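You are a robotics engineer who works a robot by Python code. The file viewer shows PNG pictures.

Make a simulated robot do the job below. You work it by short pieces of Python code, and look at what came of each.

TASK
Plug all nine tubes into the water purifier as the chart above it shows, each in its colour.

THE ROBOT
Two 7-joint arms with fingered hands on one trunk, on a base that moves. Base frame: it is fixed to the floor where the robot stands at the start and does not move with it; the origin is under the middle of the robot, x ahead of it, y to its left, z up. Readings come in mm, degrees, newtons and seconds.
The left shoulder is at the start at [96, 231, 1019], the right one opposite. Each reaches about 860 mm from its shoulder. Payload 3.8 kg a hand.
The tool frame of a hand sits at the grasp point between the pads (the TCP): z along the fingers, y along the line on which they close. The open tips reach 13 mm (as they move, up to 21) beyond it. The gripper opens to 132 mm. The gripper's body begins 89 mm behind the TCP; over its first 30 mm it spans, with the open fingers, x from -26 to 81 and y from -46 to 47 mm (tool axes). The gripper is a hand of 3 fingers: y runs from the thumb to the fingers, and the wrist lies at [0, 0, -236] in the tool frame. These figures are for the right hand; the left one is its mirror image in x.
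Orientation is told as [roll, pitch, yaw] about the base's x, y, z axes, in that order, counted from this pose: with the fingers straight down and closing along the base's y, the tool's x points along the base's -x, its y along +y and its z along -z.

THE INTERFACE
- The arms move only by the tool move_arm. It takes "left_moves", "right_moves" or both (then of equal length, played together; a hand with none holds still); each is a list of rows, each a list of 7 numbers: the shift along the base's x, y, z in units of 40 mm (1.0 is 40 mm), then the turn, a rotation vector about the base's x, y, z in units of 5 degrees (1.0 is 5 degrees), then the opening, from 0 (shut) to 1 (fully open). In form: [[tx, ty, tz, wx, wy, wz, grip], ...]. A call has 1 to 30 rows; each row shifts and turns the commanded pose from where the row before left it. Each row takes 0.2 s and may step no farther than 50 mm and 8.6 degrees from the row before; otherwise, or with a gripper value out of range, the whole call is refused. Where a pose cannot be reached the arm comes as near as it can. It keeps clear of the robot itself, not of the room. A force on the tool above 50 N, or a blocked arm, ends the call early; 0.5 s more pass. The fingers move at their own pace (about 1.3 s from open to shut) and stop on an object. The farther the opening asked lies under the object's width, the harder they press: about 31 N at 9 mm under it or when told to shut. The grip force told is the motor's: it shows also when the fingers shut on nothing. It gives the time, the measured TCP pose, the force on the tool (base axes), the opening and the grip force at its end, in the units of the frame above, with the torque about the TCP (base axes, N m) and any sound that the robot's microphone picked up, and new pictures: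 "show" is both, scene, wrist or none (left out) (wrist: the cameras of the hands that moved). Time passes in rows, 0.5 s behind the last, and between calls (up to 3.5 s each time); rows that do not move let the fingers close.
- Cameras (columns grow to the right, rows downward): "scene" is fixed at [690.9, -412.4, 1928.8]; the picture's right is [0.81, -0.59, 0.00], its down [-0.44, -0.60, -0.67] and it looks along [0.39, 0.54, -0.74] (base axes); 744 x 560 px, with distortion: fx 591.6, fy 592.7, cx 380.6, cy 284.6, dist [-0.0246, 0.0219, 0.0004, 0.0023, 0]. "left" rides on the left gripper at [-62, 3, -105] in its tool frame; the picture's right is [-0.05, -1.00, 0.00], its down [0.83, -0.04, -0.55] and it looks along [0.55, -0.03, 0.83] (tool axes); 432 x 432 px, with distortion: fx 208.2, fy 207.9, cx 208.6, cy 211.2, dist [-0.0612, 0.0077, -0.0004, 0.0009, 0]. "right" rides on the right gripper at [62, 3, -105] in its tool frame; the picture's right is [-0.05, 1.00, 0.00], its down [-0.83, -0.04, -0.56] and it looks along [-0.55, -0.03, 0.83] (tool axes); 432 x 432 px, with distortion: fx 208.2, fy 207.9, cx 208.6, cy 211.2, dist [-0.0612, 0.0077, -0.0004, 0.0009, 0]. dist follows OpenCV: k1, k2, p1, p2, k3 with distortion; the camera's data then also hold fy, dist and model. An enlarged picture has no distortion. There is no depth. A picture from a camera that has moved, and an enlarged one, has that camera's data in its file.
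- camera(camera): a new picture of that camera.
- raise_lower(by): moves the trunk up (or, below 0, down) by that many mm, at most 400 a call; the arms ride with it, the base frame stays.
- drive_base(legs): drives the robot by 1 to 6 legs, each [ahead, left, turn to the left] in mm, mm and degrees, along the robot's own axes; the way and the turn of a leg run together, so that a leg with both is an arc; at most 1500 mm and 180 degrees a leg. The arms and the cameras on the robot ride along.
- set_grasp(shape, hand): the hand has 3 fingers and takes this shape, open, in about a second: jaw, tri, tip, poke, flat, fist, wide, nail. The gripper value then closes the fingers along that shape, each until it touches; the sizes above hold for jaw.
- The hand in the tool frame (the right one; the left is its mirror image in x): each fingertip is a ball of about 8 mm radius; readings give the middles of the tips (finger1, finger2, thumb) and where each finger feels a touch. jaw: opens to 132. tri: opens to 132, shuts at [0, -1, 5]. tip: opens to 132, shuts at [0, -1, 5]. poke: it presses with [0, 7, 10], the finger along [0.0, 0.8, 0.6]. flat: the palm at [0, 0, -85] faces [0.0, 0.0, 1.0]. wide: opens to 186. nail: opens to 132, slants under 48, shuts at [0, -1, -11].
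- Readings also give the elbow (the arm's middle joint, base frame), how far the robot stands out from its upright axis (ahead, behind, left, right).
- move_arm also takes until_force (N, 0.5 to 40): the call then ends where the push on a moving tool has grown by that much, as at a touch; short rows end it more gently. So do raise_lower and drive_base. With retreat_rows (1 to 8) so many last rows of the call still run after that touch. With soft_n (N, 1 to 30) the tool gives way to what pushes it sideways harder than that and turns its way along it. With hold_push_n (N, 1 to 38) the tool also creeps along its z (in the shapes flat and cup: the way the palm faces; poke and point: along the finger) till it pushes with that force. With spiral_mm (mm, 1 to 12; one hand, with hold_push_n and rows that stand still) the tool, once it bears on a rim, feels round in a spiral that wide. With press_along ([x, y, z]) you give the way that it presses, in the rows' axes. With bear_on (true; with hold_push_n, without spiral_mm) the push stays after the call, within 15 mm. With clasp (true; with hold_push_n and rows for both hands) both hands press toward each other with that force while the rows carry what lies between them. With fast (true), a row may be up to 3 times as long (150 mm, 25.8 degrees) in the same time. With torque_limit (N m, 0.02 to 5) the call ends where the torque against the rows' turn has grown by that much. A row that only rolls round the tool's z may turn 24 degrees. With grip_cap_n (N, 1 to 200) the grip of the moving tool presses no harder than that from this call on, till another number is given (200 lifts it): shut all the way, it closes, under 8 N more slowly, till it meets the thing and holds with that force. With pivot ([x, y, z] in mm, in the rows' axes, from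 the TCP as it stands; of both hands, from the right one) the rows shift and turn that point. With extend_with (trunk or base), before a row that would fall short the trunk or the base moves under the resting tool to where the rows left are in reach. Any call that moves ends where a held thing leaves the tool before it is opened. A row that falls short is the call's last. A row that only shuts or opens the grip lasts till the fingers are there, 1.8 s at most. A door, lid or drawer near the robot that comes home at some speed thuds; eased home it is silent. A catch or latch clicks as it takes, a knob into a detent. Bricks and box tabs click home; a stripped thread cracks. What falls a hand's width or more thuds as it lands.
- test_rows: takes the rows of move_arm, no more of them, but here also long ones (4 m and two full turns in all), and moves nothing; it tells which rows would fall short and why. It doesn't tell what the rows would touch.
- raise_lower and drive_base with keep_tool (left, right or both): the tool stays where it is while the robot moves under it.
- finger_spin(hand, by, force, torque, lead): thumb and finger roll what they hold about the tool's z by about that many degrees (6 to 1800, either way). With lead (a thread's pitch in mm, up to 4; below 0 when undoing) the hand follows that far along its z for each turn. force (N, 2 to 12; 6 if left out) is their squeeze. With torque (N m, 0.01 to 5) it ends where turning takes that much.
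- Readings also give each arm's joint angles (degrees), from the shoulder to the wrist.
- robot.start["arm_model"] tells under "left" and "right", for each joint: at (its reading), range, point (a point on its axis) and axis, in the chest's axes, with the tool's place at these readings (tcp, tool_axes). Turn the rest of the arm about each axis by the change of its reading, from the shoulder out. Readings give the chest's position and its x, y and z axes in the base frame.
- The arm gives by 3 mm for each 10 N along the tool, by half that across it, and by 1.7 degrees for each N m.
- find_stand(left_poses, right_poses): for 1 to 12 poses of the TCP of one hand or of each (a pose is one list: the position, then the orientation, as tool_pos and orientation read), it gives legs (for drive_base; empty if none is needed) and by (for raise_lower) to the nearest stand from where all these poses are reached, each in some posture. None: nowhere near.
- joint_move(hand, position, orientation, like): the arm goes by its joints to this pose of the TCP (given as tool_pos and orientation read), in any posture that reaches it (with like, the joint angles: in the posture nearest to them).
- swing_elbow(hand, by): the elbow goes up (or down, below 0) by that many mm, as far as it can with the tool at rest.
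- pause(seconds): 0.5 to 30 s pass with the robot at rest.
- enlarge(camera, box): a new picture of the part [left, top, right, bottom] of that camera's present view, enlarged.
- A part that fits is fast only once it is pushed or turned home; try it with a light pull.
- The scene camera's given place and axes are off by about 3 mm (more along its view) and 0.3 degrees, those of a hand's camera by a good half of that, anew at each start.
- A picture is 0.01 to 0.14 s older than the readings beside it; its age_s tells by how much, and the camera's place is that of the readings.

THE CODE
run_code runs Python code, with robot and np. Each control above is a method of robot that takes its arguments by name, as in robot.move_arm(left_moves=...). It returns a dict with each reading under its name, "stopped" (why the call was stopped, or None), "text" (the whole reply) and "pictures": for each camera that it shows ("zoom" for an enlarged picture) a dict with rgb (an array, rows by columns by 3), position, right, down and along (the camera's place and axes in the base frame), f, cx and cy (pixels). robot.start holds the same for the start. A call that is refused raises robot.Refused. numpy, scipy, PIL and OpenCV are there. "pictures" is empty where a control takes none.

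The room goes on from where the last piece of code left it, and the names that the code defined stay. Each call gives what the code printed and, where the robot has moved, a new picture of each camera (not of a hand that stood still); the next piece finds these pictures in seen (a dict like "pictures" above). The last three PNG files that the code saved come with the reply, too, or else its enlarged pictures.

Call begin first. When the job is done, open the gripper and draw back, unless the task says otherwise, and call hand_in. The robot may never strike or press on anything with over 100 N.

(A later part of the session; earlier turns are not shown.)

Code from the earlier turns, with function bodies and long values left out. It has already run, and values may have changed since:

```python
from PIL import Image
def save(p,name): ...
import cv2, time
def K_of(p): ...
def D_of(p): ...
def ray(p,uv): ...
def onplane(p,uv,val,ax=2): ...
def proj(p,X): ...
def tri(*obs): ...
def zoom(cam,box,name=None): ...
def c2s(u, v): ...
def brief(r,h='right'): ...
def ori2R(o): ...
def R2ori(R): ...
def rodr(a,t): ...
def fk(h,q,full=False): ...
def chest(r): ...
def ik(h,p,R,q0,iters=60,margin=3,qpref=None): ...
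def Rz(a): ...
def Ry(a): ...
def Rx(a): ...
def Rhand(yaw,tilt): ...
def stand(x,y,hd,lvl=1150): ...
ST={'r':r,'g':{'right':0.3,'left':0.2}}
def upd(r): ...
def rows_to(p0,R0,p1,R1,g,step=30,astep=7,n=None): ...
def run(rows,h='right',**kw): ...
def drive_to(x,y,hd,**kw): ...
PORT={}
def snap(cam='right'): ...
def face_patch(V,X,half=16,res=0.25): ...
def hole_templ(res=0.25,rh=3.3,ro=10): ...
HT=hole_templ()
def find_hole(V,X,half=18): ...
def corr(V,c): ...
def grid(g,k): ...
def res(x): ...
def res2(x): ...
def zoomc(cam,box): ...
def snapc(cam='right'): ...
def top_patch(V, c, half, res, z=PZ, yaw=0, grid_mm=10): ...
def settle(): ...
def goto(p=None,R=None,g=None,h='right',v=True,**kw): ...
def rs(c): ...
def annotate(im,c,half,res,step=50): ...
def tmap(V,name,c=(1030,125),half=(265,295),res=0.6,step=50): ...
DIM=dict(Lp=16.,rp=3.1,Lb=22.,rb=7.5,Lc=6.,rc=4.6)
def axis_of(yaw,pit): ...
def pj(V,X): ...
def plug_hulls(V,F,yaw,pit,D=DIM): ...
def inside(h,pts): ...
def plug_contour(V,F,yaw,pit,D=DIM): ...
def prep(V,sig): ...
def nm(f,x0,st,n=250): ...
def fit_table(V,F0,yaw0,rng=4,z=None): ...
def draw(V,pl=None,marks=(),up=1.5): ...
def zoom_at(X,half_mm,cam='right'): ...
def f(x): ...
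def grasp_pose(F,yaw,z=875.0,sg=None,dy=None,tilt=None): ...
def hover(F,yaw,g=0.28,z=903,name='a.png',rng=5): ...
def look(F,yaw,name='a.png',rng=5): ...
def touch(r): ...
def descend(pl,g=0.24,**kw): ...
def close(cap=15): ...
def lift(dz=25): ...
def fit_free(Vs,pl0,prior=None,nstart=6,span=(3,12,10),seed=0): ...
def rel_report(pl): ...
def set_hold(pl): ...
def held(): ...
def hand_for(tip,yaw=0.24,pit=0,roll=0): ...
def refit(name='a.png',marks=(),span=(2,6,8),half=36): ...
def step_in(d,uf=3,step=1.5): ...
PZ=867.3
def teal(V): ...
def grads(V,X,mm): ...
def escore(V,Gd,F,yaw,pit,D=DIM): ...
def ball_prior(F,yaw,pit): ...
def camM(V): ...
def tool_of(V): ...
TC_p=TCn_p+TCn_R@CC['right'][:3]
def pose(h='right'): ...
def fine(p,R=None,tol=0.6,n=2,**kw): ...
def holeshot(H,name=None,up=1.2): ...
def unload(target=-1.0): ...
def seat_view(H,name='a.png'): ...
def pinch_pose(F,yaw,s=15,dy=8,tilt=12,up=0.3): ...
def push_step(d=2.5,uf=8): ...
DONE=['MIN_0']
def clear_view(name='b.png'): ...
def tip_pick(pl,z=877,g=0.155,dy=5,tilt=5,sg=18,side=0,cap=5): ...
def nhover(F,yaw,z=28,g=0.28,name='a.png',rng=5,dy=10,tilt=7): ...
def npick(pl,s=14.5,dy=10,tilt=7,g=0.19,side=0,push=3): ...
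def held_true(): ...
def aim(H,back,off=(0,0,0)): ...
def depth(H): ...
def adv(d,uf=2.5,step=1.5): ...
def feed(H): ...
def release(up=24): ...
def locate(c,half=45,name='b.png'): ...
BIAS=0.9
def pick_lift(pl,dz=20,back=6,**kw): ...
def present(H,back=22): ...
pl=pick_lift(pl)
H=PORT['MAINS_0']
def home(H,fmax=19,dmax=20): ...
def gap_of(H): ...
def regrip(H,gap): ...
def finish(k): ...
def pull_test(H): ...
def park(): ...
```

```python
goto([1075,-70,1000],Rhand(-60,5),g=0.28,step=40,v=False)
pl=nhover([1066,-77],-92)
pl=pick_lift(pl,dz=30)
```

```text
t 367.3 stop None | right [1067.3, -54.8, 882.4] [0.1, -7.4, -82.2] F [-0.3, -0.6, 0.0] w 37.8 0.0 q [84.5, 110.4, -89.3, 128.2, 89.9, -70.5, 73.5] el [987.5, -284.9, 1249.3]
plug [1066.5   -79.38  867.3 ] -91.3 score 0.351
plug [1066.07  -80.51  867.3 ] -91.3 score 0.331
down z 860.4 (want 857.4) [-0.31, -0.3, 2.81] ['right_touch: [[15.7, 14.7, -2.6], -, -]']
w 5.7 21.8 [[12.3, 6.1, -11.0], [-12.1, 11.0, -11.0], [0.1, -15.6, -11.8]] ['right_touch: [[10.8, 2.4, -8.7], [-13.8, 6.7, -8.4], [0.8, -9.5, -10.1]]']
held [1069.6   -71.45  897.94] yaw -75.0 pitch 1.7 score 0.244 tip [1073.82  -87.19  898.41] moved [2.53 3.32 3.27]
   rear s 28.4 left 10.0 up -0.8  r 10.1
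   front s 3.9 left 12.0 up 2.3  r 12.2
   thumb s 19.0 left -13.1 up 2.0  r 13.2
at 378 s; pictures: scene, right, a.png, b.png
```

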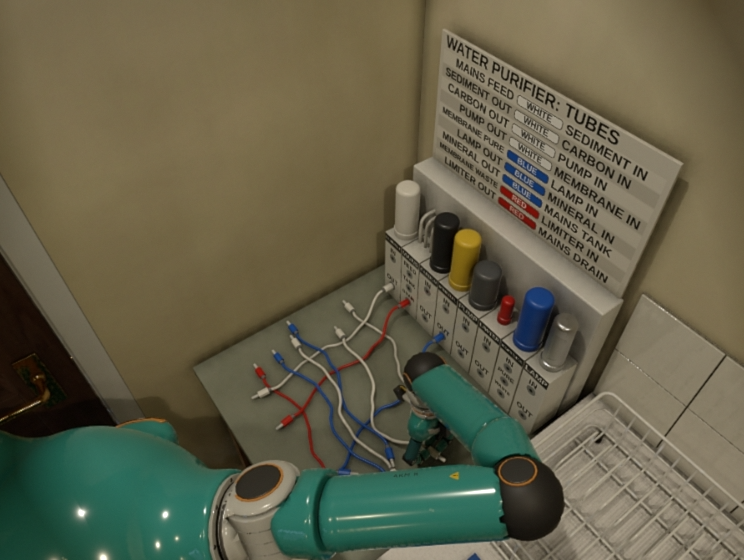

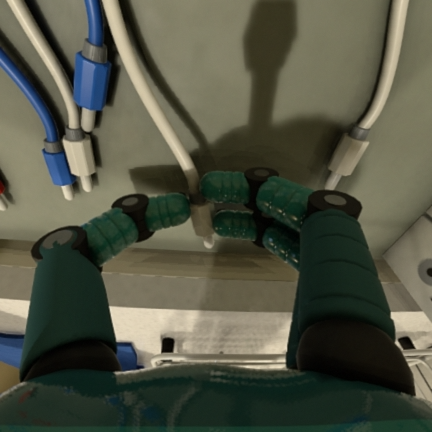

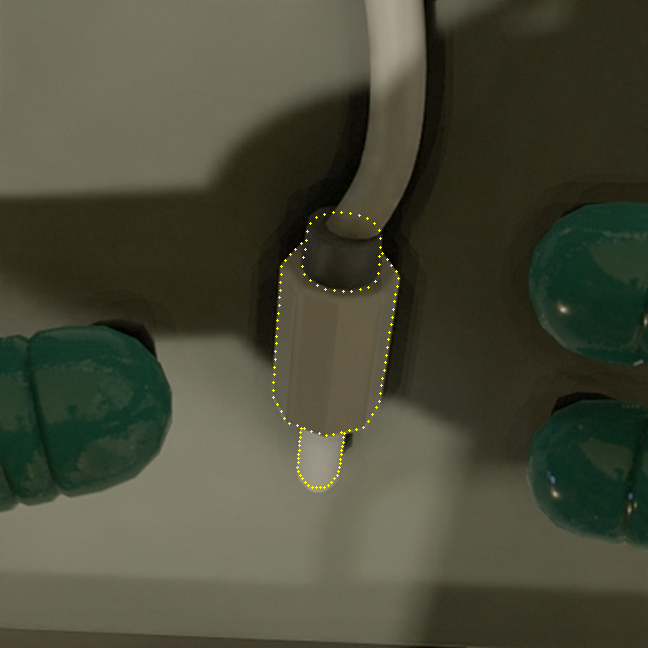

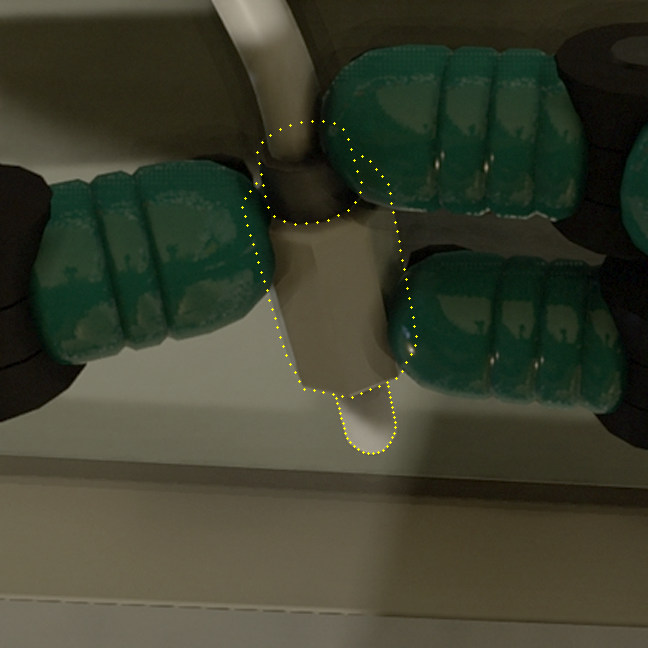

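```python
def carry(H,via=None,back=60,dz=22):
    p,R,x=hand_for(H-[back,0,-dz])
    if via is not None:
        for v_ in via:goto(v_[0],Rhand(v_[1],x[1]),step=20,astep=6,v=False)
    goto(p,R,step=20,astep=6)
H=PORT['PUMP_0']
carry(H,[((1120,0,915),-40)]);present(H);aim(H,5);feed(H)
```

```text
t 382.7 stop None | right [1158.2, 75.5, 913.7] [0.0, -5.3, -6.2] F [0.2, 0.4, -0.5] w 4.7 15.3 q [89.0, 90.8, -81.5, 104.8, 92.6, -75.1, -5.2] el [1043.8, -194.4, 1219.8]
t 384.9 stop None | right [1200.1, 78.4, 891.1] [0.0, -5.3, -6.2] F [-0.8, -0.2, 0.3] w 4.7 15.3 q [86.4, 86.7, -81.8, 94.0, 92.7, -72.9, -12.3] el [1051.6, -178.6, 1205.0]
held [1216.72   74.95  902.16] yaw 0.7 pitch -1.2 score 0.228 tip [1233.01   75.14  901.81] moved [-0.46  0.23  0.21]
   rear s 27.8 left 10.0 up -1.5  r 10.2
   front s 3.4 left 11.8 up 2.0  r 12.0
   thumb s 18.7 left -13.1 up 1.5  r 13.2
hand [1220.34   75.34  890.11] yaw,tilt [-6.69  6.45] hole seen off [0. 0. 0.] 0.67 rest [ 1.27 -0.8   0.42]
 stop [8 0 0] depth 2.2 F [0.01, 1.62, 0.24] Tz 0.05 w 4.5 []
 free [0.  1.2 0.2] depth 2.1 F [-0.01, 1.44, 0.44] Tz 0.04 w 4.2 []
 stop [3 0 0] depth 3.4 F [-0.43, 0.85, 0.81] Tz 0.01 w 3.5 []
 free [0.  0.8 0.7] depth 2.6 F [-1.71, -0.34, -0.59] Tz -0.03 w 3.5 []
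 stop [3 0 0] depth 2.9 F [-0.49, 0.37, -0.15] Tz -0.03 w 3.5 []
 stop [3 0 0] depth 3.0 F [-0.79, -0.03, 0.03] Tz 0.01 w 3.0 []
 stop [3 0 0] depth 3.9 F [-1.15, 0.5, -0.1] Tz 0.03 w 3.0 []
at 399 s; pictures: scene, right, b.png, a.png
```

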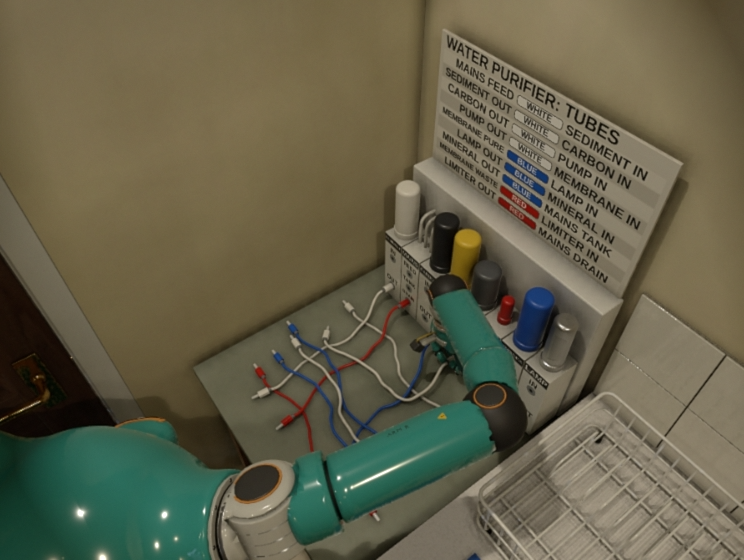

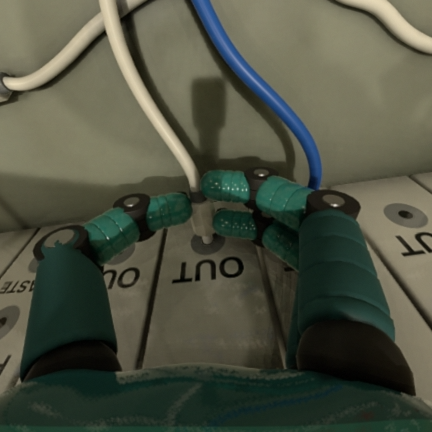

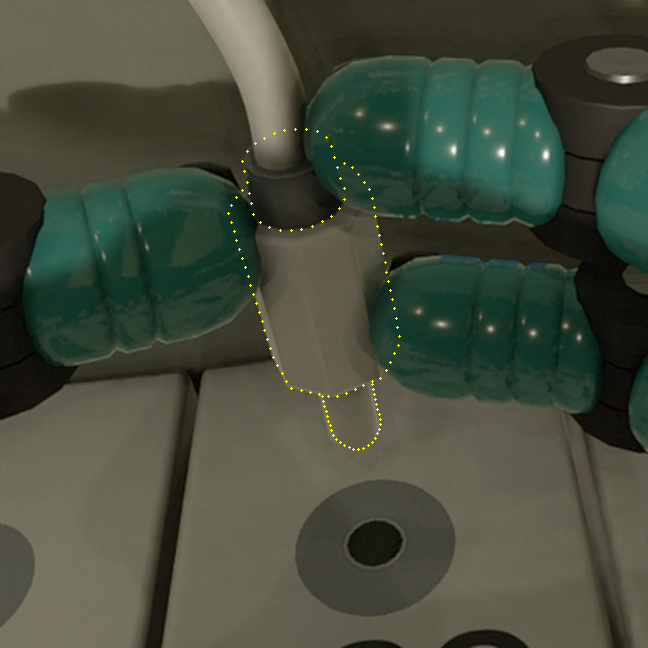

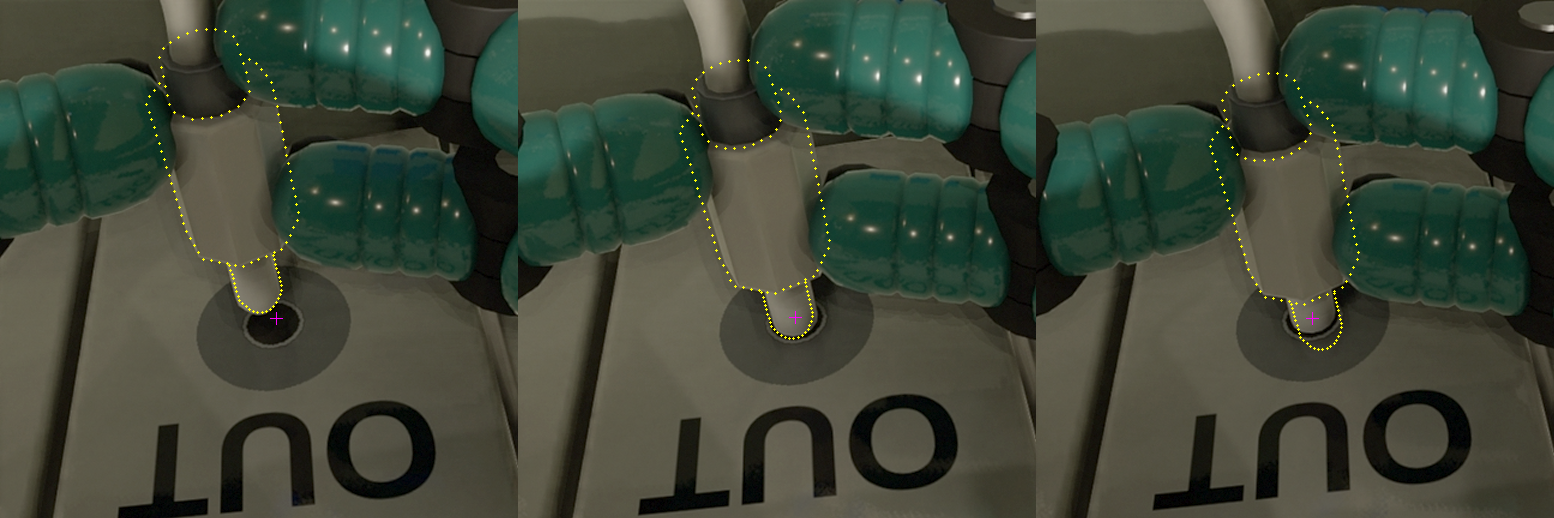

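```python
def find_hole_small(V,X,half=10):
    im,P=face_patch(V,X,half);o=HT.shape[0]//2;T=HT[o-24:o+25,o-24:o+25]
    m=cv2.matchTemplate(im.astype(np.float32).mean(2),T,cv2.TM_CCOEFF_NORMED);_,s,_,l=cv2.minMaxLoc(m)
    return P[l[1]+24,l[0]+24],s
def aim(H,back=12):
    p,R,x=hand_for(H-[back,0,0]);c=p+R@TC_p;u=(c-H)/np.linalg.norm(c-H);p=p-BIAS*u
    goto(p,R,step=12,astep=4,v=False)
    for i in range(3):
        Z=zoom_at(H-[8,0,0],34);Hs,s=find_hole_small(Z,H);pc,Rc=tool_of(Z)
        if s<0.7:Hs=H
        e=p+(Hs-H)-pc
        if np.linalg.norm(e[1:])<0.5:break
        e[0]=0;run(rows_to(pc,Rc,pc+e*0.9,Rc,0));settle()
    print('hand',pose()[0],'yaw,tilt',x,'hole seen off',Hs-H,round(s,2),'rest',e)
def feed(H):
    ST['snap']=False;adv([8,0,0],uf=2,step=2);ims=[holeshot(H)]
    s,F=adv([6,0,0],uf=2);ims.append(holeshot(H))
    for i in range(5):
        if depth(H)>6.5:break
        lat=np.r_[0,F[1:]];n=np.linalg.norm(lat)
        if n>0.9:adv(lat/n*min(1.0,n*0.7),uf=4)
        s,F=adv([3,0,0],uf=4.5)
        if F[0]<-6:break
    ims.append(holeshot(H));Image.fromarray(np.hstack(ims)).save('a.png')
finish('PUMP_0');park();
```

```text
free [2.5 0.  0. ] depth 4.8 F [-5.51, 0.87, 0.05] Tz -0.01 w 3.1 []
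 free [2.5 0.  0. ] depth 7.9 F [-6.25, -0.38, 0.31] Tz -0.01 w 3.1 []
 free [2.5 0.  0. ] depth 8.3 F [-8.23, -0.68, 0.77] Tz -0.02 w 3.0 []
 free [2.5 0.  0. ] depth 9.6 F [-13.52, -1.78, 1.31] Tz -0.05 w 3.0 []
 free [2.5 0.  0. ] depth 7.9 F [-15.49, -1.73, 2.78] Tz -0.04 w 3.1 []
 free [2.5 0.  0. ] depth 8.4 F [-18.66, -2.44, 3.76] Tz -0.01 w 3.6 []
 free [2.5 0.  0. ] depth 11.0 F [-23.32, -3.11, 3.18] Tz 0.1 w 3.6 []
unloaded [-1.4, -0.37, 2.07]
gap 5.4 (score 0.30, ring 0.35)
regrip w 3.2 [-1.9, 0.86, 0.17]
 free [2.5 0.  0. ] depth 10.4 F [-7.45, 0.75, 0.24] Tz 0.0 w 2.7 []
 free [2.5 0.  0. ] depth 11.0 F [-9.88, 0.66, -0.29] Tz 0.02 w 2.7 []
 free [2.5 0.  0. ] depth 12.7 F [-8.75, 1.03, -0.05] Tz 0.05 w 2.7 ['heard: snap']
 free [2 0 0] depth 14.7 F [-8.84, 0.91, -0.22] Tz 0.01 w 2.7 []
unloaded [0.45, 2.41, 0.06]
 stop [-3  0  0] depth 14.3 F [1.83, 2.56, 0.31] Tz 0.06 w 2.4 []
gap -0.2 (score 0.32, ring -0.04)
DONE ['MIN_0', 'SED_0', 'MAINS_0', 'PUMP_0']
t 441.7 stop None | right [1096.0, -192.8, 1110.1] [0.3, -0.2, 0.0] F [-0.3, 0.6, 0.0] w 38.3 0.2 q [94.9, 137.5, -70.9, 109.1, 115.0, -99.5, -48.3] el [858.5, -369.3, 1285.3]
at 442 s; pictures: scene, right, a.png, b.png
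```

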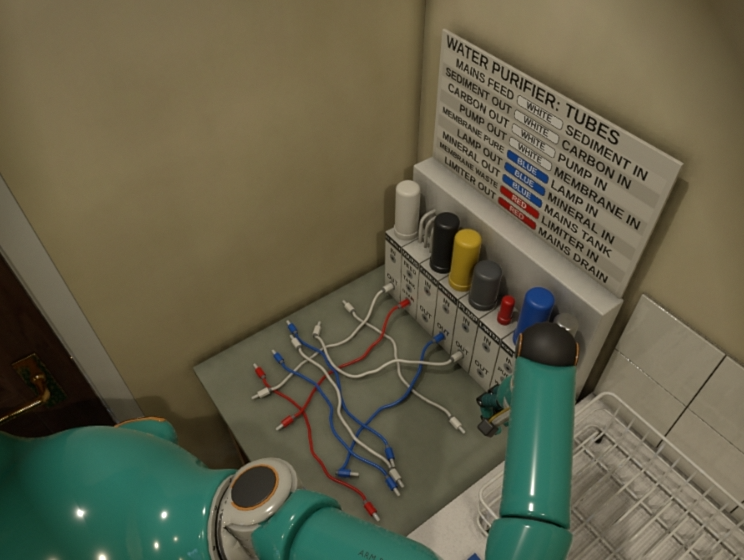

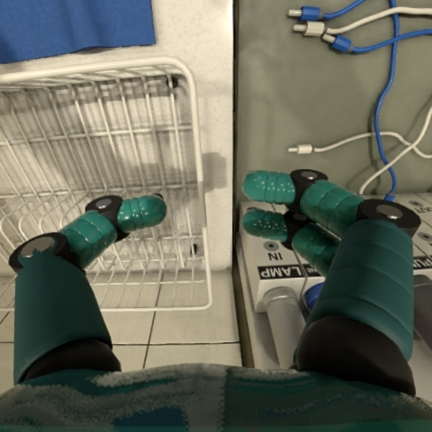

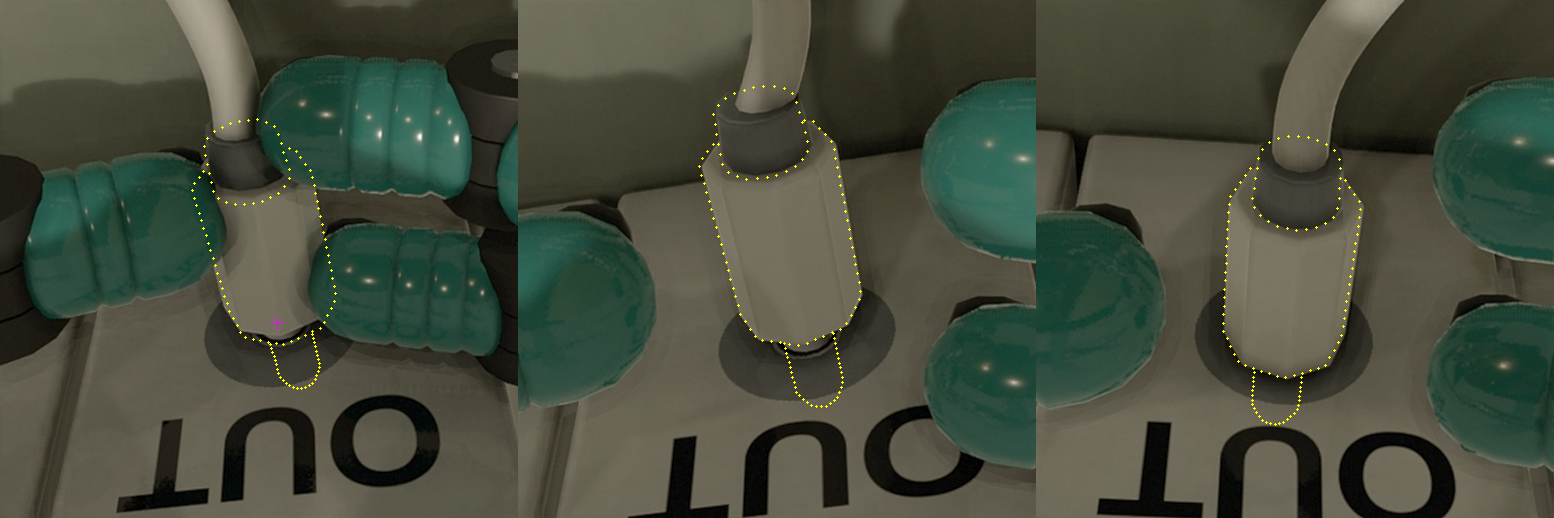

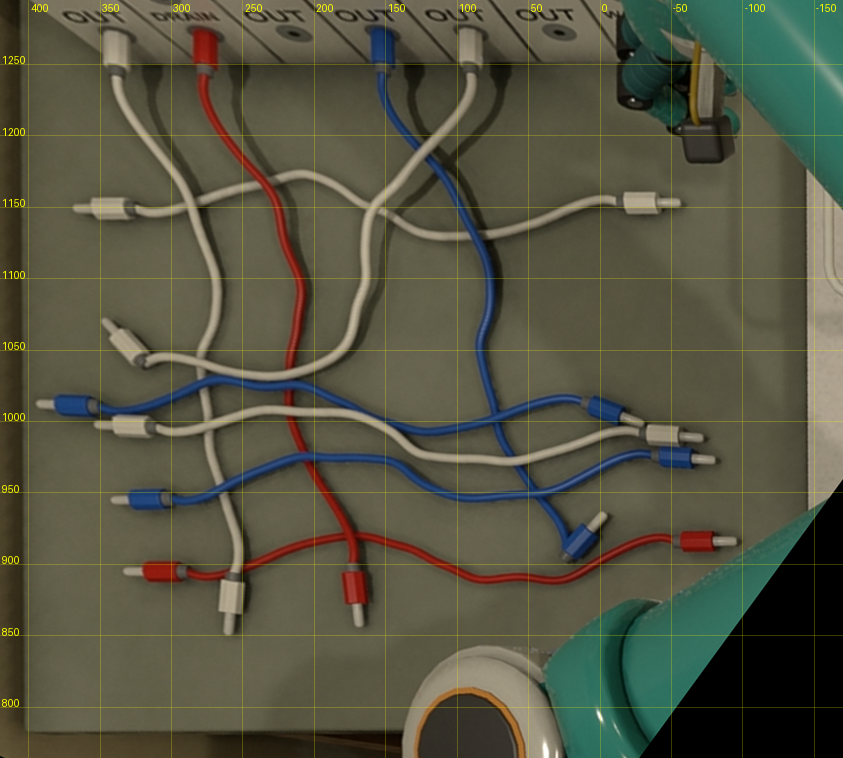

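```python
def finish(k):
    H=PORT[k];ok=home(H,fmax=13.5);ims=[]
    if not ok:
        ims.append(holeshot(H));unload();release();g,im=gap_of(H);ims.append(im)
        if g<10:regrip(H,g);ok=home(H,fmax=24,dmax=24)
    if ok:
        pull_test(H);release();g,im=gap_of(H);ims=[im];DONE.append(k);print('DONE',DONE)
    else:unload()
    Image.fromarray(np.hstack(ims)).save('a.png');return ok
goto([1050,100,1020],Rhand(45,5),step=40,v=False)
r=upd(robot.set_grasp(shape='tip',hand='right'));goto(g=0.25,v=False)
goto([1000,290,960],Rhand(95,6),step=35,v=False)
pl=hover([996,339],88,z=905,g=0.25)
```

```text
t 451.9 stop None | right [997.9, 319.9, 904.4] [0.1, -9.1, 97.3] F [0.7, 0.3, -0.6] w 32.0 0.1 q [92.9, 55.7, -73.8, 98.1, 88.3, -76.3, -80.4] el [1058.4, -9.7, 1161.4]
plug [997.24 338.94 867.3 ] 88.1 score 0.405
at 452 s; pictures: scene, right, a.png
```

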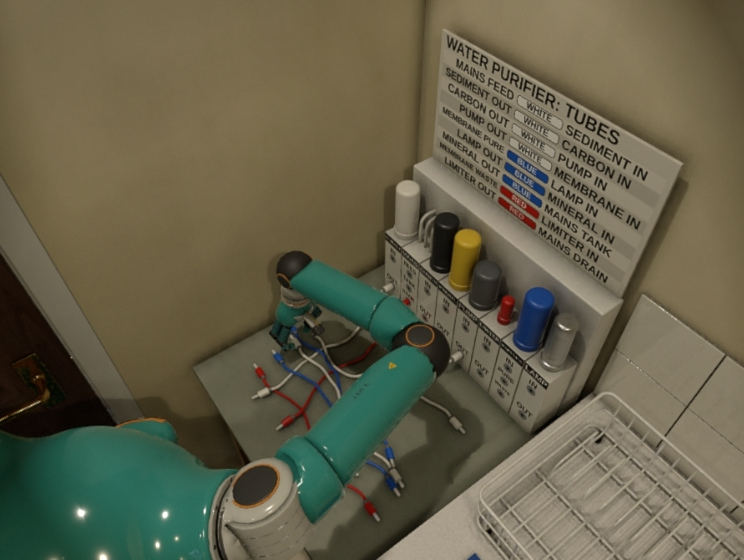

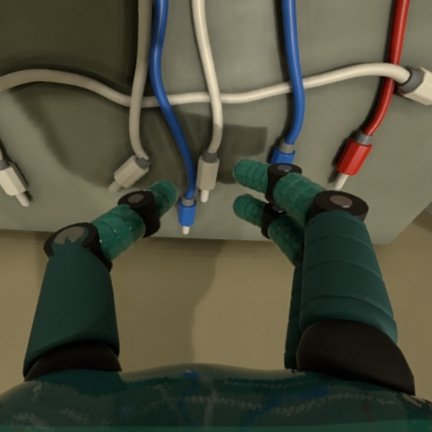

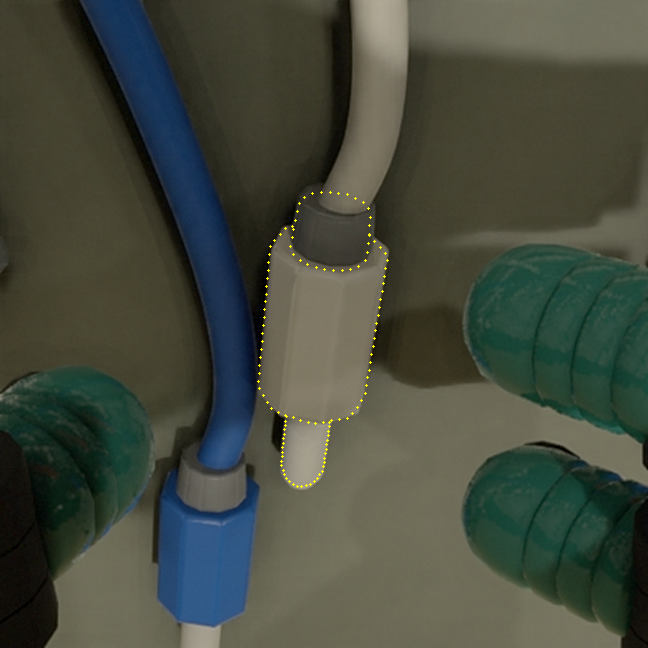

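```python
tip_pick(pl,z=878.5,sg=17,dy=3,tilt=4)
p,R=pose();r=goto(p+[0,-5,35],step=6);print(touch(r))
Image.fromarray(draw(zoom_at(pose()[0]-[0,0,10],50))).save('a.png')
```

```text
t 457.0 stop None | right [994.9, 321.1, 878.2] [0.1, -3.9, 91.3] F [-0.4, -0.9, 1.8] w 20.9 0.0 q [92.6, 50.9, -76.2, 93.6, 87.0, -79.1, -74.4] el [1052.6, 14.8, 1150.7]
t 459.4 stop None | right [995.0, 321.1, 878.4] [0.1, -3.9, 91.3] F [0.1, -0.8, 1.0] w 7.0 5.1 q [92.7, 50.9, -76.2, 93.6, 87.0, -79.1, -74.4] el [1052.6, 14.8, 1150.7]
[[11.9, 11.9, 4.3], [-11.4, 14.5, 5.1], [0.5, -13.0, 5.1]] ['right_touch: [[9.2, 5.8, 6.9], [-11.3, 7.5, 7.5], [-0.2, -5.7, 6.7]]']
t 461.6 stop None | right [996.1, 316.9, 912.7] [0.2, -3.9, 91.3] F [-0.5, -0.1, -0.9] w 7.3 5.5 q [95.0, 52.8, -74.1, 95.2, 89.7, -82.3, -74.2] el [1055.4, 6.3, 1165.6]
['right_touch: [[9.6, 5.4, 6.8], [-11.0, 8.7, 7.0], [0.4, -5.9, 6.6]]']
at 462 s; pictures: scene, right, a.png
```

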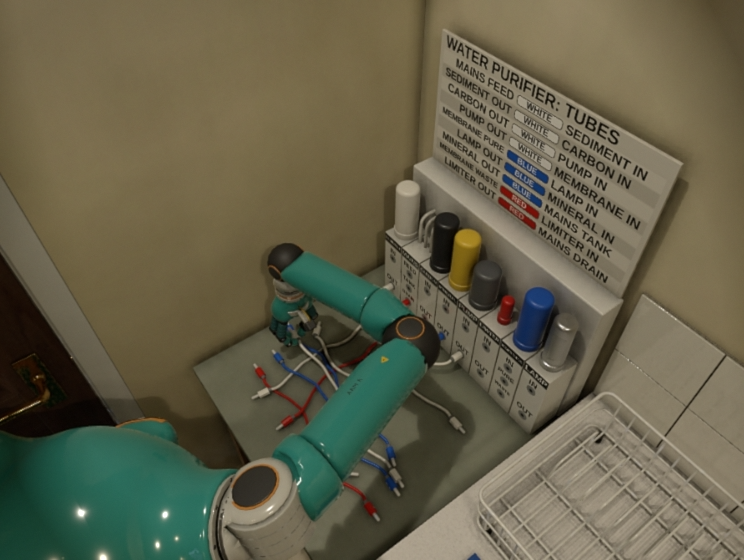

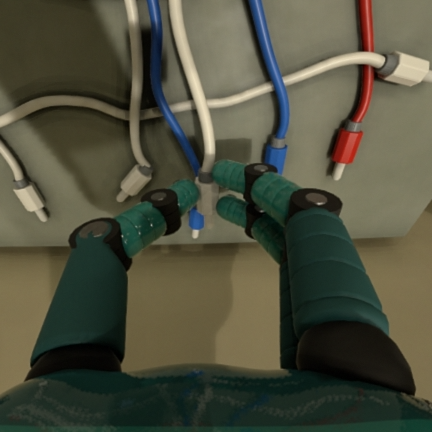

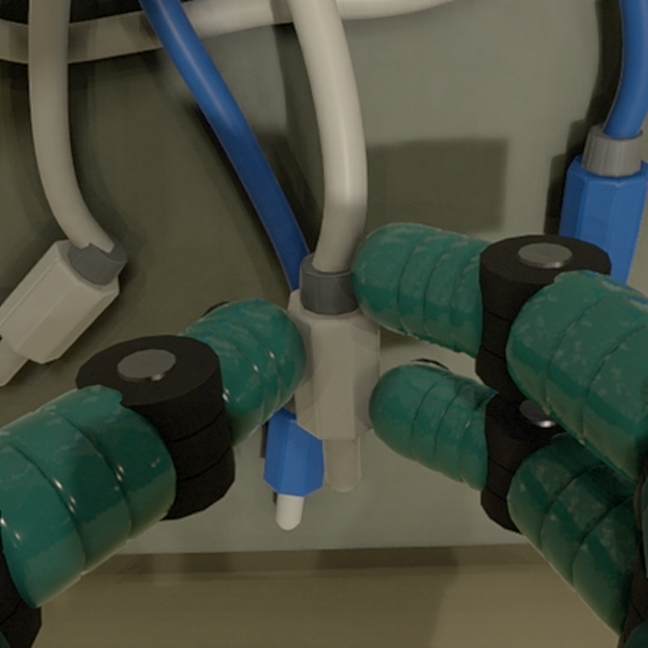

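```python
def tip_place(p,yaw,tilt=4,z=878.5):
    goto([p[0],p[1],z+12],Rhand(yaw,tilt),step=12,astep=5,v=False)
    goto([p[0],p[1],z-0.5],step=2,until_force=2.5);print(touch(ST['r']))
    goto(g=0.2,v=False);goto(pose()[0]+[0,0,35],step=8,v=False)
goto([1090,200,945],Rhand(55,4),step=18,astep=5,v=False)
goto([1180,20,945],Rhand(10,4),step=18,astep=5,v=False)
goto([1203,-22,925],Rhand(0,4),step=18,astep=5,v=False);print(touch(ST['r']))
tip_place([1203,-22],0)
goto([1170,-10,960],v=False)
r=upd(robot.set_grasp(shape='nail',hand='right'));goto(g=0.26,v=False)
goto([1195,-22,905],Rhand(5,7),v=False);locate([1205,-22],50)
```

```text
['right_touch: [[10.9, 5.2, 6.2], [-11.1, 8.1, 8.4], [0.5, -4.5, 6.8]]']
t 473.3 stop None | right [1202.6, -23.6, 877.3] [0.3, -3.6, 0.1] F [0.8, 0.1, 2.0] w 7.4 5.0 q [75.6, 100.0, -79.2, 98.6, 97.1, -65.7, -29.5] el [1019.8, -247.0, 1220.0]
['right_touch: [[11.4, 5.5, 7.1], [-10.8, 7.9, 7.2], [-0.3, -5.8, 7.8]]']
at 484 s; pictures: scene, right, b.png
```

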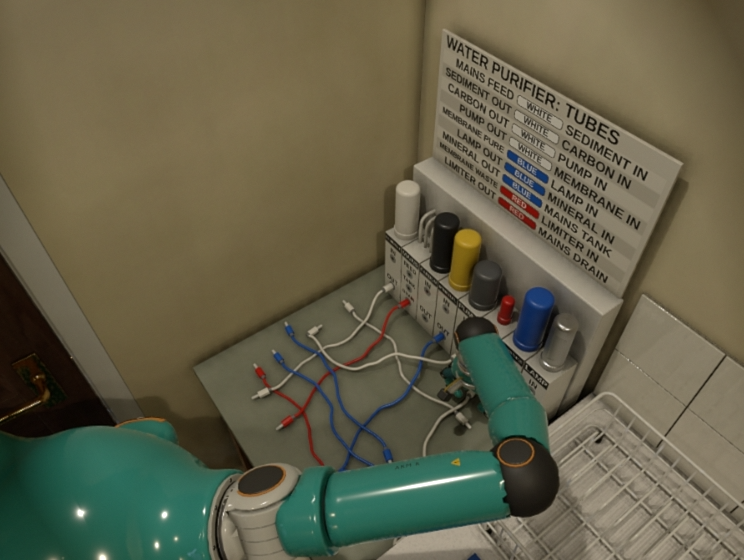

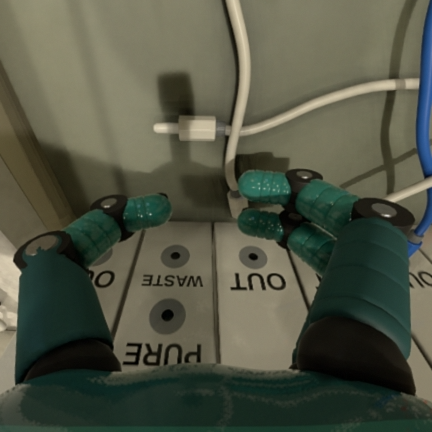

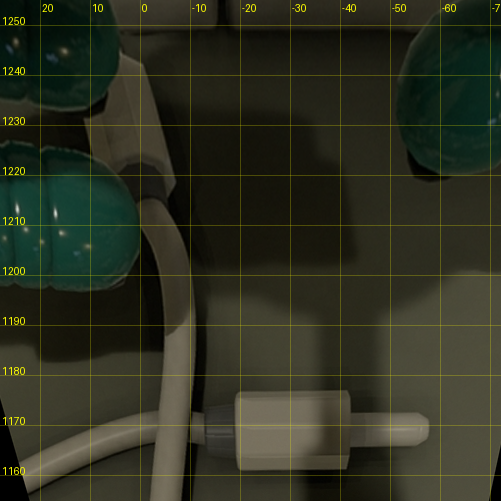

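```python
pl=nhover([1237,6],20,z=35,g=0.24,dy=0,rng=6)
if pl[1]<32: pl=pick_lift(pl,dy=min(8,23-pl[1]),dz=25,back=10)
```

```text
t 485.3 stop None | right [1217.7, 2.3, 890.2] [-0.2, -7.0, 20.1] F [0.0, 0.2, -0.5] w 31.9 0.1 q [77.7, 98.2, -78.2, 97.5, 95.1, -65.4, -47.5] el [1027.3, -237.8, 1216.8]
plug [1239.05    6.54  867.3 ] 14.2 score 0.413
plug [1239.35    5.86  867.3 ] 14.1 score 0.396
down z 859.1 (want 857.4) [-0.06, -0.43, 1.84] ['right_touch: [[15.8, 15.2, -2.8], -, -]']
w 6.9 22.1 [[12.8, 10.2, -10.5], [-11.9, 10.8, -10.7], [-0.4, -13.9, -11.5]] ['right_touch: [[9.1, 6.7, -10.0], [-11.5, 6.1, -9.8], [-1.4, -7.0, -10.6]]']
held [1227.42    4.17  892.85] yaw 13.3 pitch -2.1 score 0.292 tip [1243.28    7.91  892.27] moved [-0.73 -0.25  2.2 ]
   rear s 32.8 left 8.2 up -2.3  r 8.6
   front s 8.9 left 12.6 up 2.0  r 12.7
   thumb s 17.4 left -13.6 up 1.0  r 13.7
at 496 s; pictures: scene, right, a.png, b.png
```

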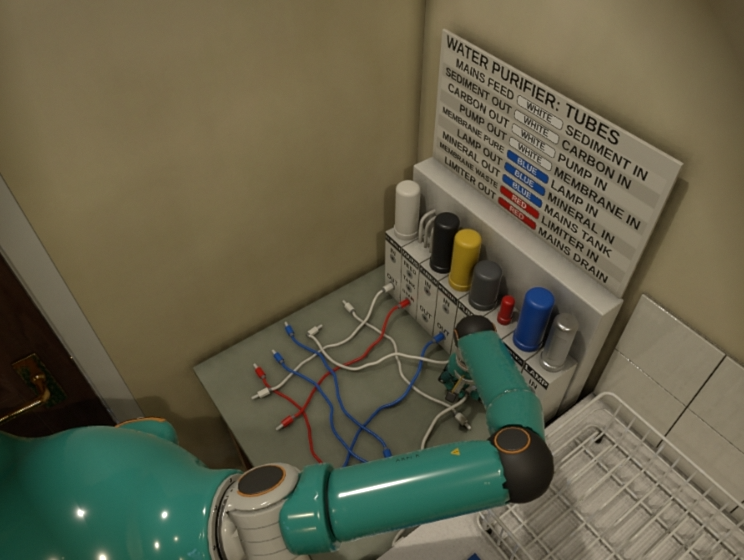

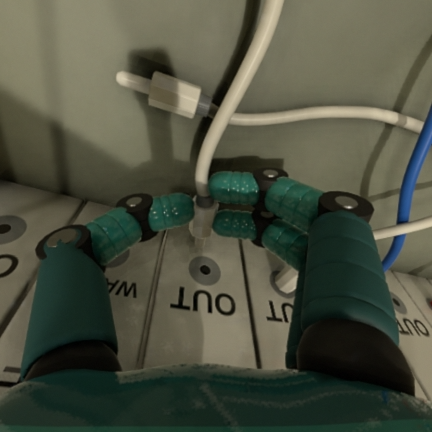

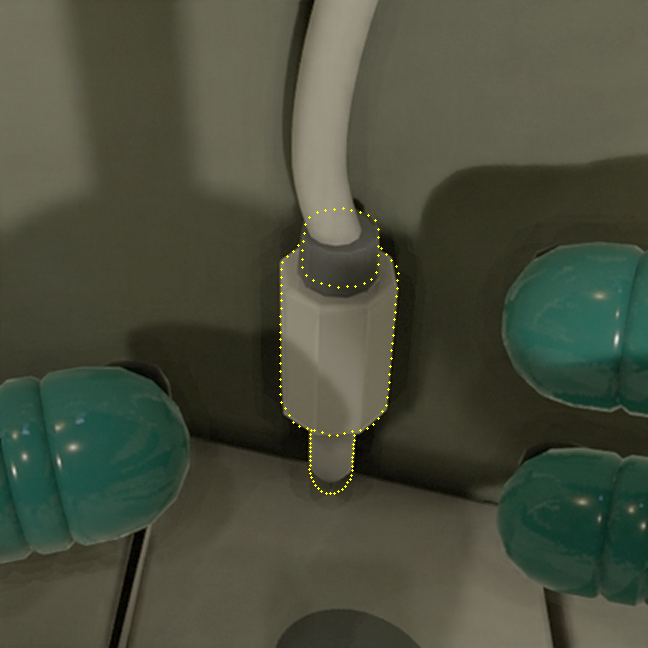

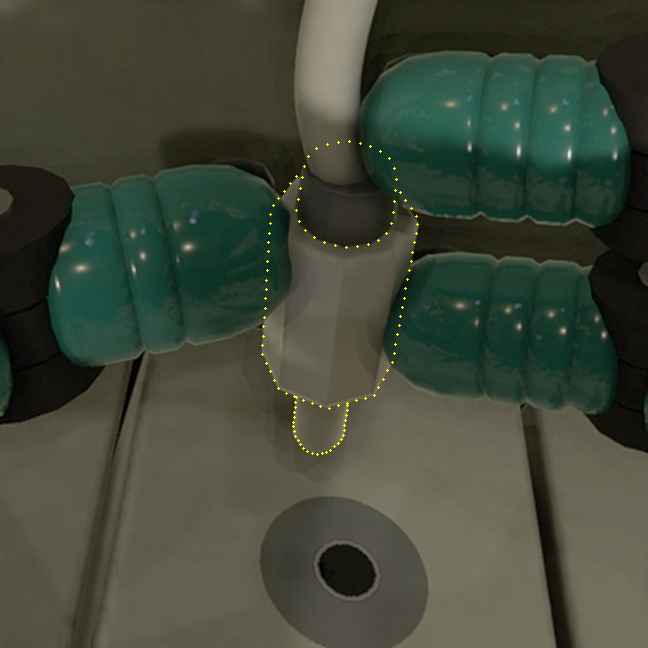

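```python
H=PORT['CARB_0']
carry(H,[((1175,0,935),10),((1170,195,935),8)],back=40,dz=25);present(H);aim(H);feed(H)
if depth(H)>6.5:
    import shutil;shutil.copy('a.png','c.png');finish('CARB_0')
    if 'CARB_0' in DONE:park()
```

```text
t 502.7 stop None | right [1180.3, 195.5, 914.4] [0.1, -9.2, 9.1] F [-0.4, 0.2, -0.8] w 6.3 15.1 q [88.5, 71.4, -73.1, 89.1, 84.9, -80.6, -16.3] el [1069.9, -98.6, 1180.2]
t 504.3 stop None | right [1198.1, 193.6, 891.1] [-0.3, -9.7, 9.1] F [-0.5, 0.0, -0.5] w 6.3 15.6 q [86.5, 69.6, -73.7, 84.5, 83.5, -78.2, -19.3] el [1065.7, -95.4, 1168.2]
held [1215.35  193.82  904.6 ] yaw 0.2 pitch -0.0 score 0.239 tip [1231.65  193.87  904.6 ] moved [ 0.09 -0.01 -0.05]
   rear s 32.9 left 8.2 up -2.3  r 8.5
   front s 9.0 left 12.6 up 2.0  r 12.7
   thumb s 17.4 left -12.5 up 1.9  r 12.7
hand [1210.61  194.37  889.1 ] yaw,tilt [9.14 9.71] hole seen off [ 0.  -0.5 -1. ] 0.87 rest [-1.66  0.19  0.35]
 free [8 0 0] depth -3.4 F [-0.49, -0.17, -0.18] Tz 0.03 w 6.3 []
 free [6 0 0] depth 2.1 F [-0.26, -1.57, 0.47] Tz -0.05 w 6.3 []
 free [ 0.  -1.   0.3] depth 2.9 F [-0.23, 0.16, -0.15] Tz -0.04 w 6.3 []
 free [3 0 0] depth 5.0 F [-3.41, -0.12, 0.8] Tz 0.02 w 6.1 []
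 free [3 0 0] depth 6.8 F [-2.59, 0.17, -0.1] Tz 0.04 w 6.1 []
 free [2.5 0.  0. ] depth 9.6 F [-4.12, -0.28, 0.12] Tz 0.0 w 6.1 []
 free [2.5 0.  0. ] depth 9.9 F [-6.4, -0.87, 0.35] Tz -0.02 w 6.1 []
 free [2.5 0.  0. ] depth 10.3 F [-9.43, -1.61, 0.74] Tz -0.04 w 6.3 []
 free [2.5 0.  0. ] depth 15.2 F [-8.59, -0.5, 0.52] Tz -0.02 w 6.3 []
 free [2.5 0.  0. ] depth 16.0 F [-10.97, -1.72, 0.31] Tz -0.01 w 6.3 ['heard: snap']
 free [2 0 0] depth 16.2 F [-14.65, -3.14, 0.73] Tz -0.01 w 6.3 []
unloaded [1.34, -0.77, 0.84]
 stop [-3  0  0] depth 14.5 F [2.24, -0.3, -0.06] Tz 0.02 w 5.6 []
gap 1.0 (score 0.30, ring 0.14)
DONE ['MIN_0', 'SED_0', 'MAINS_0', 'PUMP_0', 'CARB_0']
t 536.0 stop None | right [1095.6, -189.3, 1108.3] [0.1, 0.1, -0.1] F [0.3, 0.0, 1.4] w 39.0 0.0 q [92.9, 137.1, -70.0, 109.3, 115.6, -98.8, -48.0] el [861.7, -365.2, 1286.9]
at 536 s; pictures: scene, right, c.png, a.png, b.png
```

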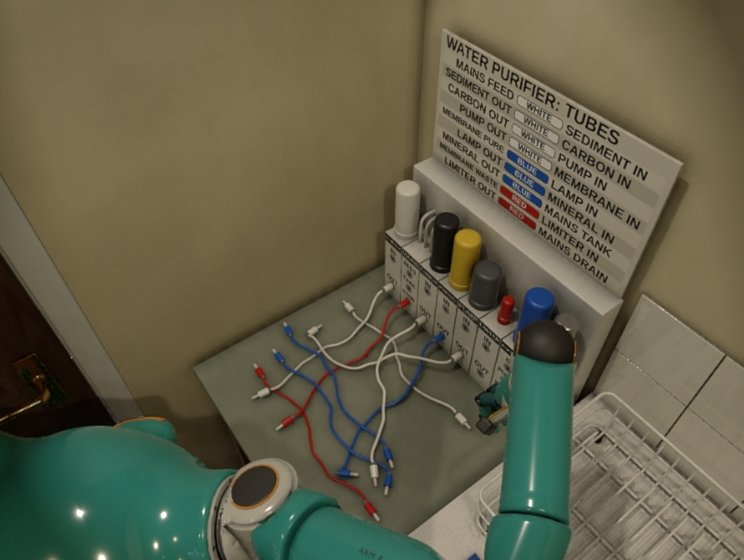

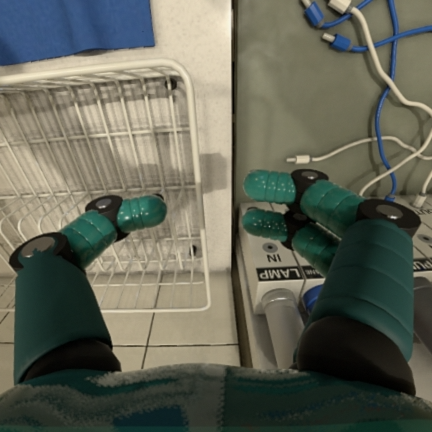

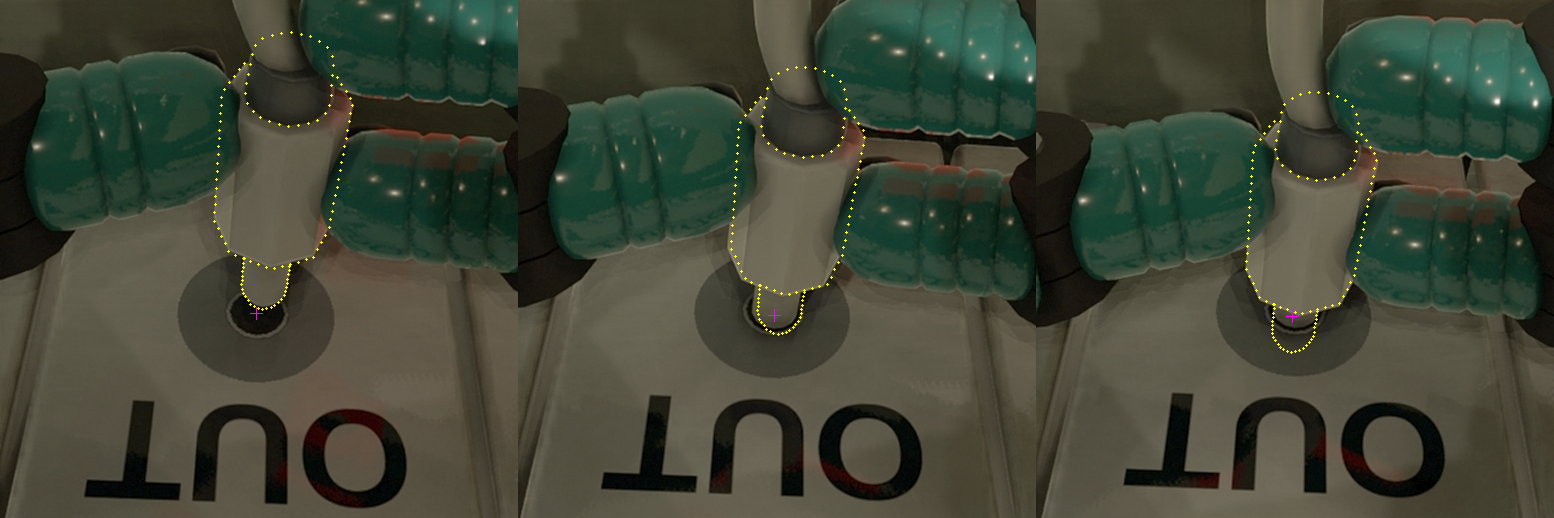

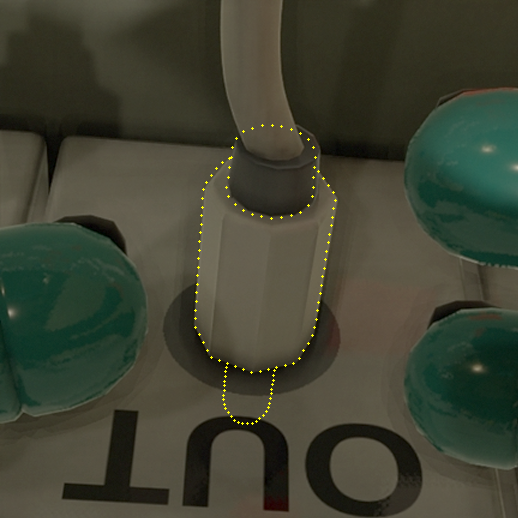

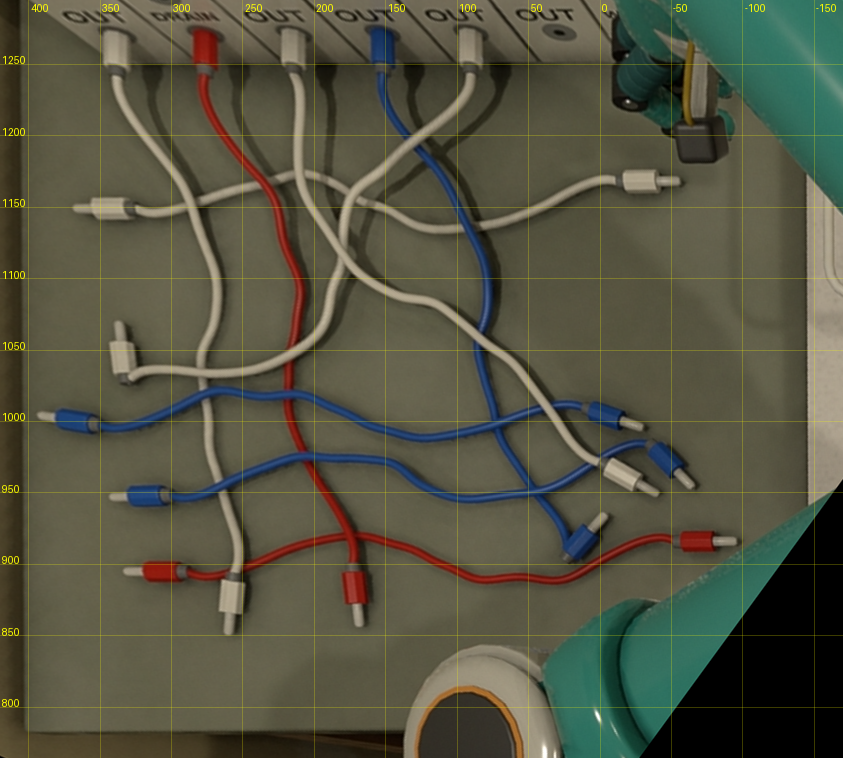

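```python
def yaw_now(): 
    return ST.get('yaw',0)
def path_rows(wps,g,step=30,astep=7):
    p0,R0=pose();rows=[]
    for p,R in wps:
        rows+=rows_to(p0,R0,p,R,g,step,astep);p0,R0=np.array(p,float),R
    return rows
def test(wps):
    p0,R0=pose();rows=[]
    for p,R in wps:
        rows+=rows_to(p0,R0,p,R,0.25,n=2);p0,R0=np.array(p,float),R
    t=robot.test_rows(right_moves=[[float(x) for x in a] for a in rows])['text'];print(t[:700])
goto([1020,80,1010],Rhand(-60,5),g=0.25,step=40,v=True)
p,R=pinch_pose([873,170,PZ],-176,s=14.5,dy=5,tilt=7,up=2)
test([((950,150,960),Rhand(-130,7)),(p+[0,0,30],R),(p,R)])
```

```text
t 538.7 stop None | right [1020.9, 79.2, 1006.7] [-0.1, -5.1, -59.9] F [0.1, 0.1, -0.4] w 32.0 0.0 q [88.3, 91.5, -59.5, 126.3, 103.2, -95.6, 71.3] el [1038.9, -200.5, 1228.9]
right hand would fall short: row 4, 5, 6 (row 4: joint 3, 7 at its end (1 is at the shoulder); short by 21.0 mm and 9.0 degrees; another posture of the arm reaches the last pose; with extend_with the robot looks for a place from which the rows are in reach)
right fingertips at the last pose, as now bent (base frame): [[908.0, 149.0, 865.0], [885.0, 145.0, 869.0], [889.0, 196.0, 869.0]]
at 539 s; pictures: scene, right
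```

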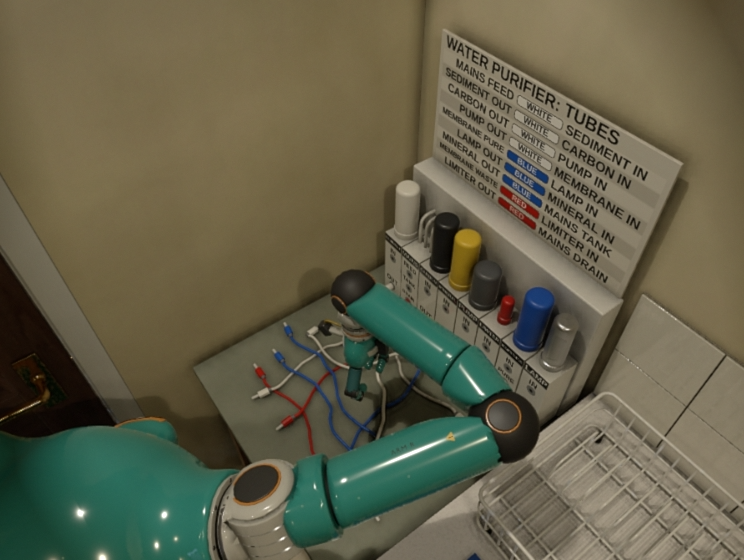

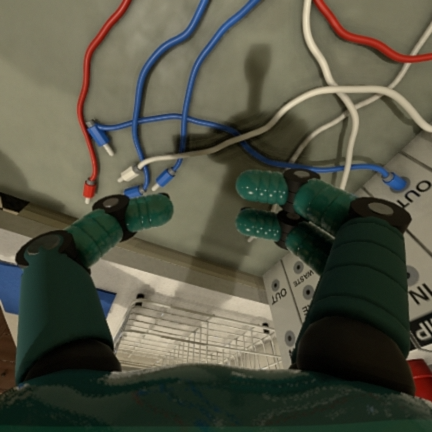

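```python
wps=[((990,120,1000),Rhand(30,5)),((950,150,970),Rhand(120,7)),(p+[0,0,30],R)]
test(wps+[(p,R)])
```

```text
every row is in reach
right fingertips at the last pose, as now bent (base frame): [[908.0, 149.0, 865.0], [885.0, 145.0, 869.0], [889.0, 196.0, 869.0]]
at 539 s; pictures: scene
```

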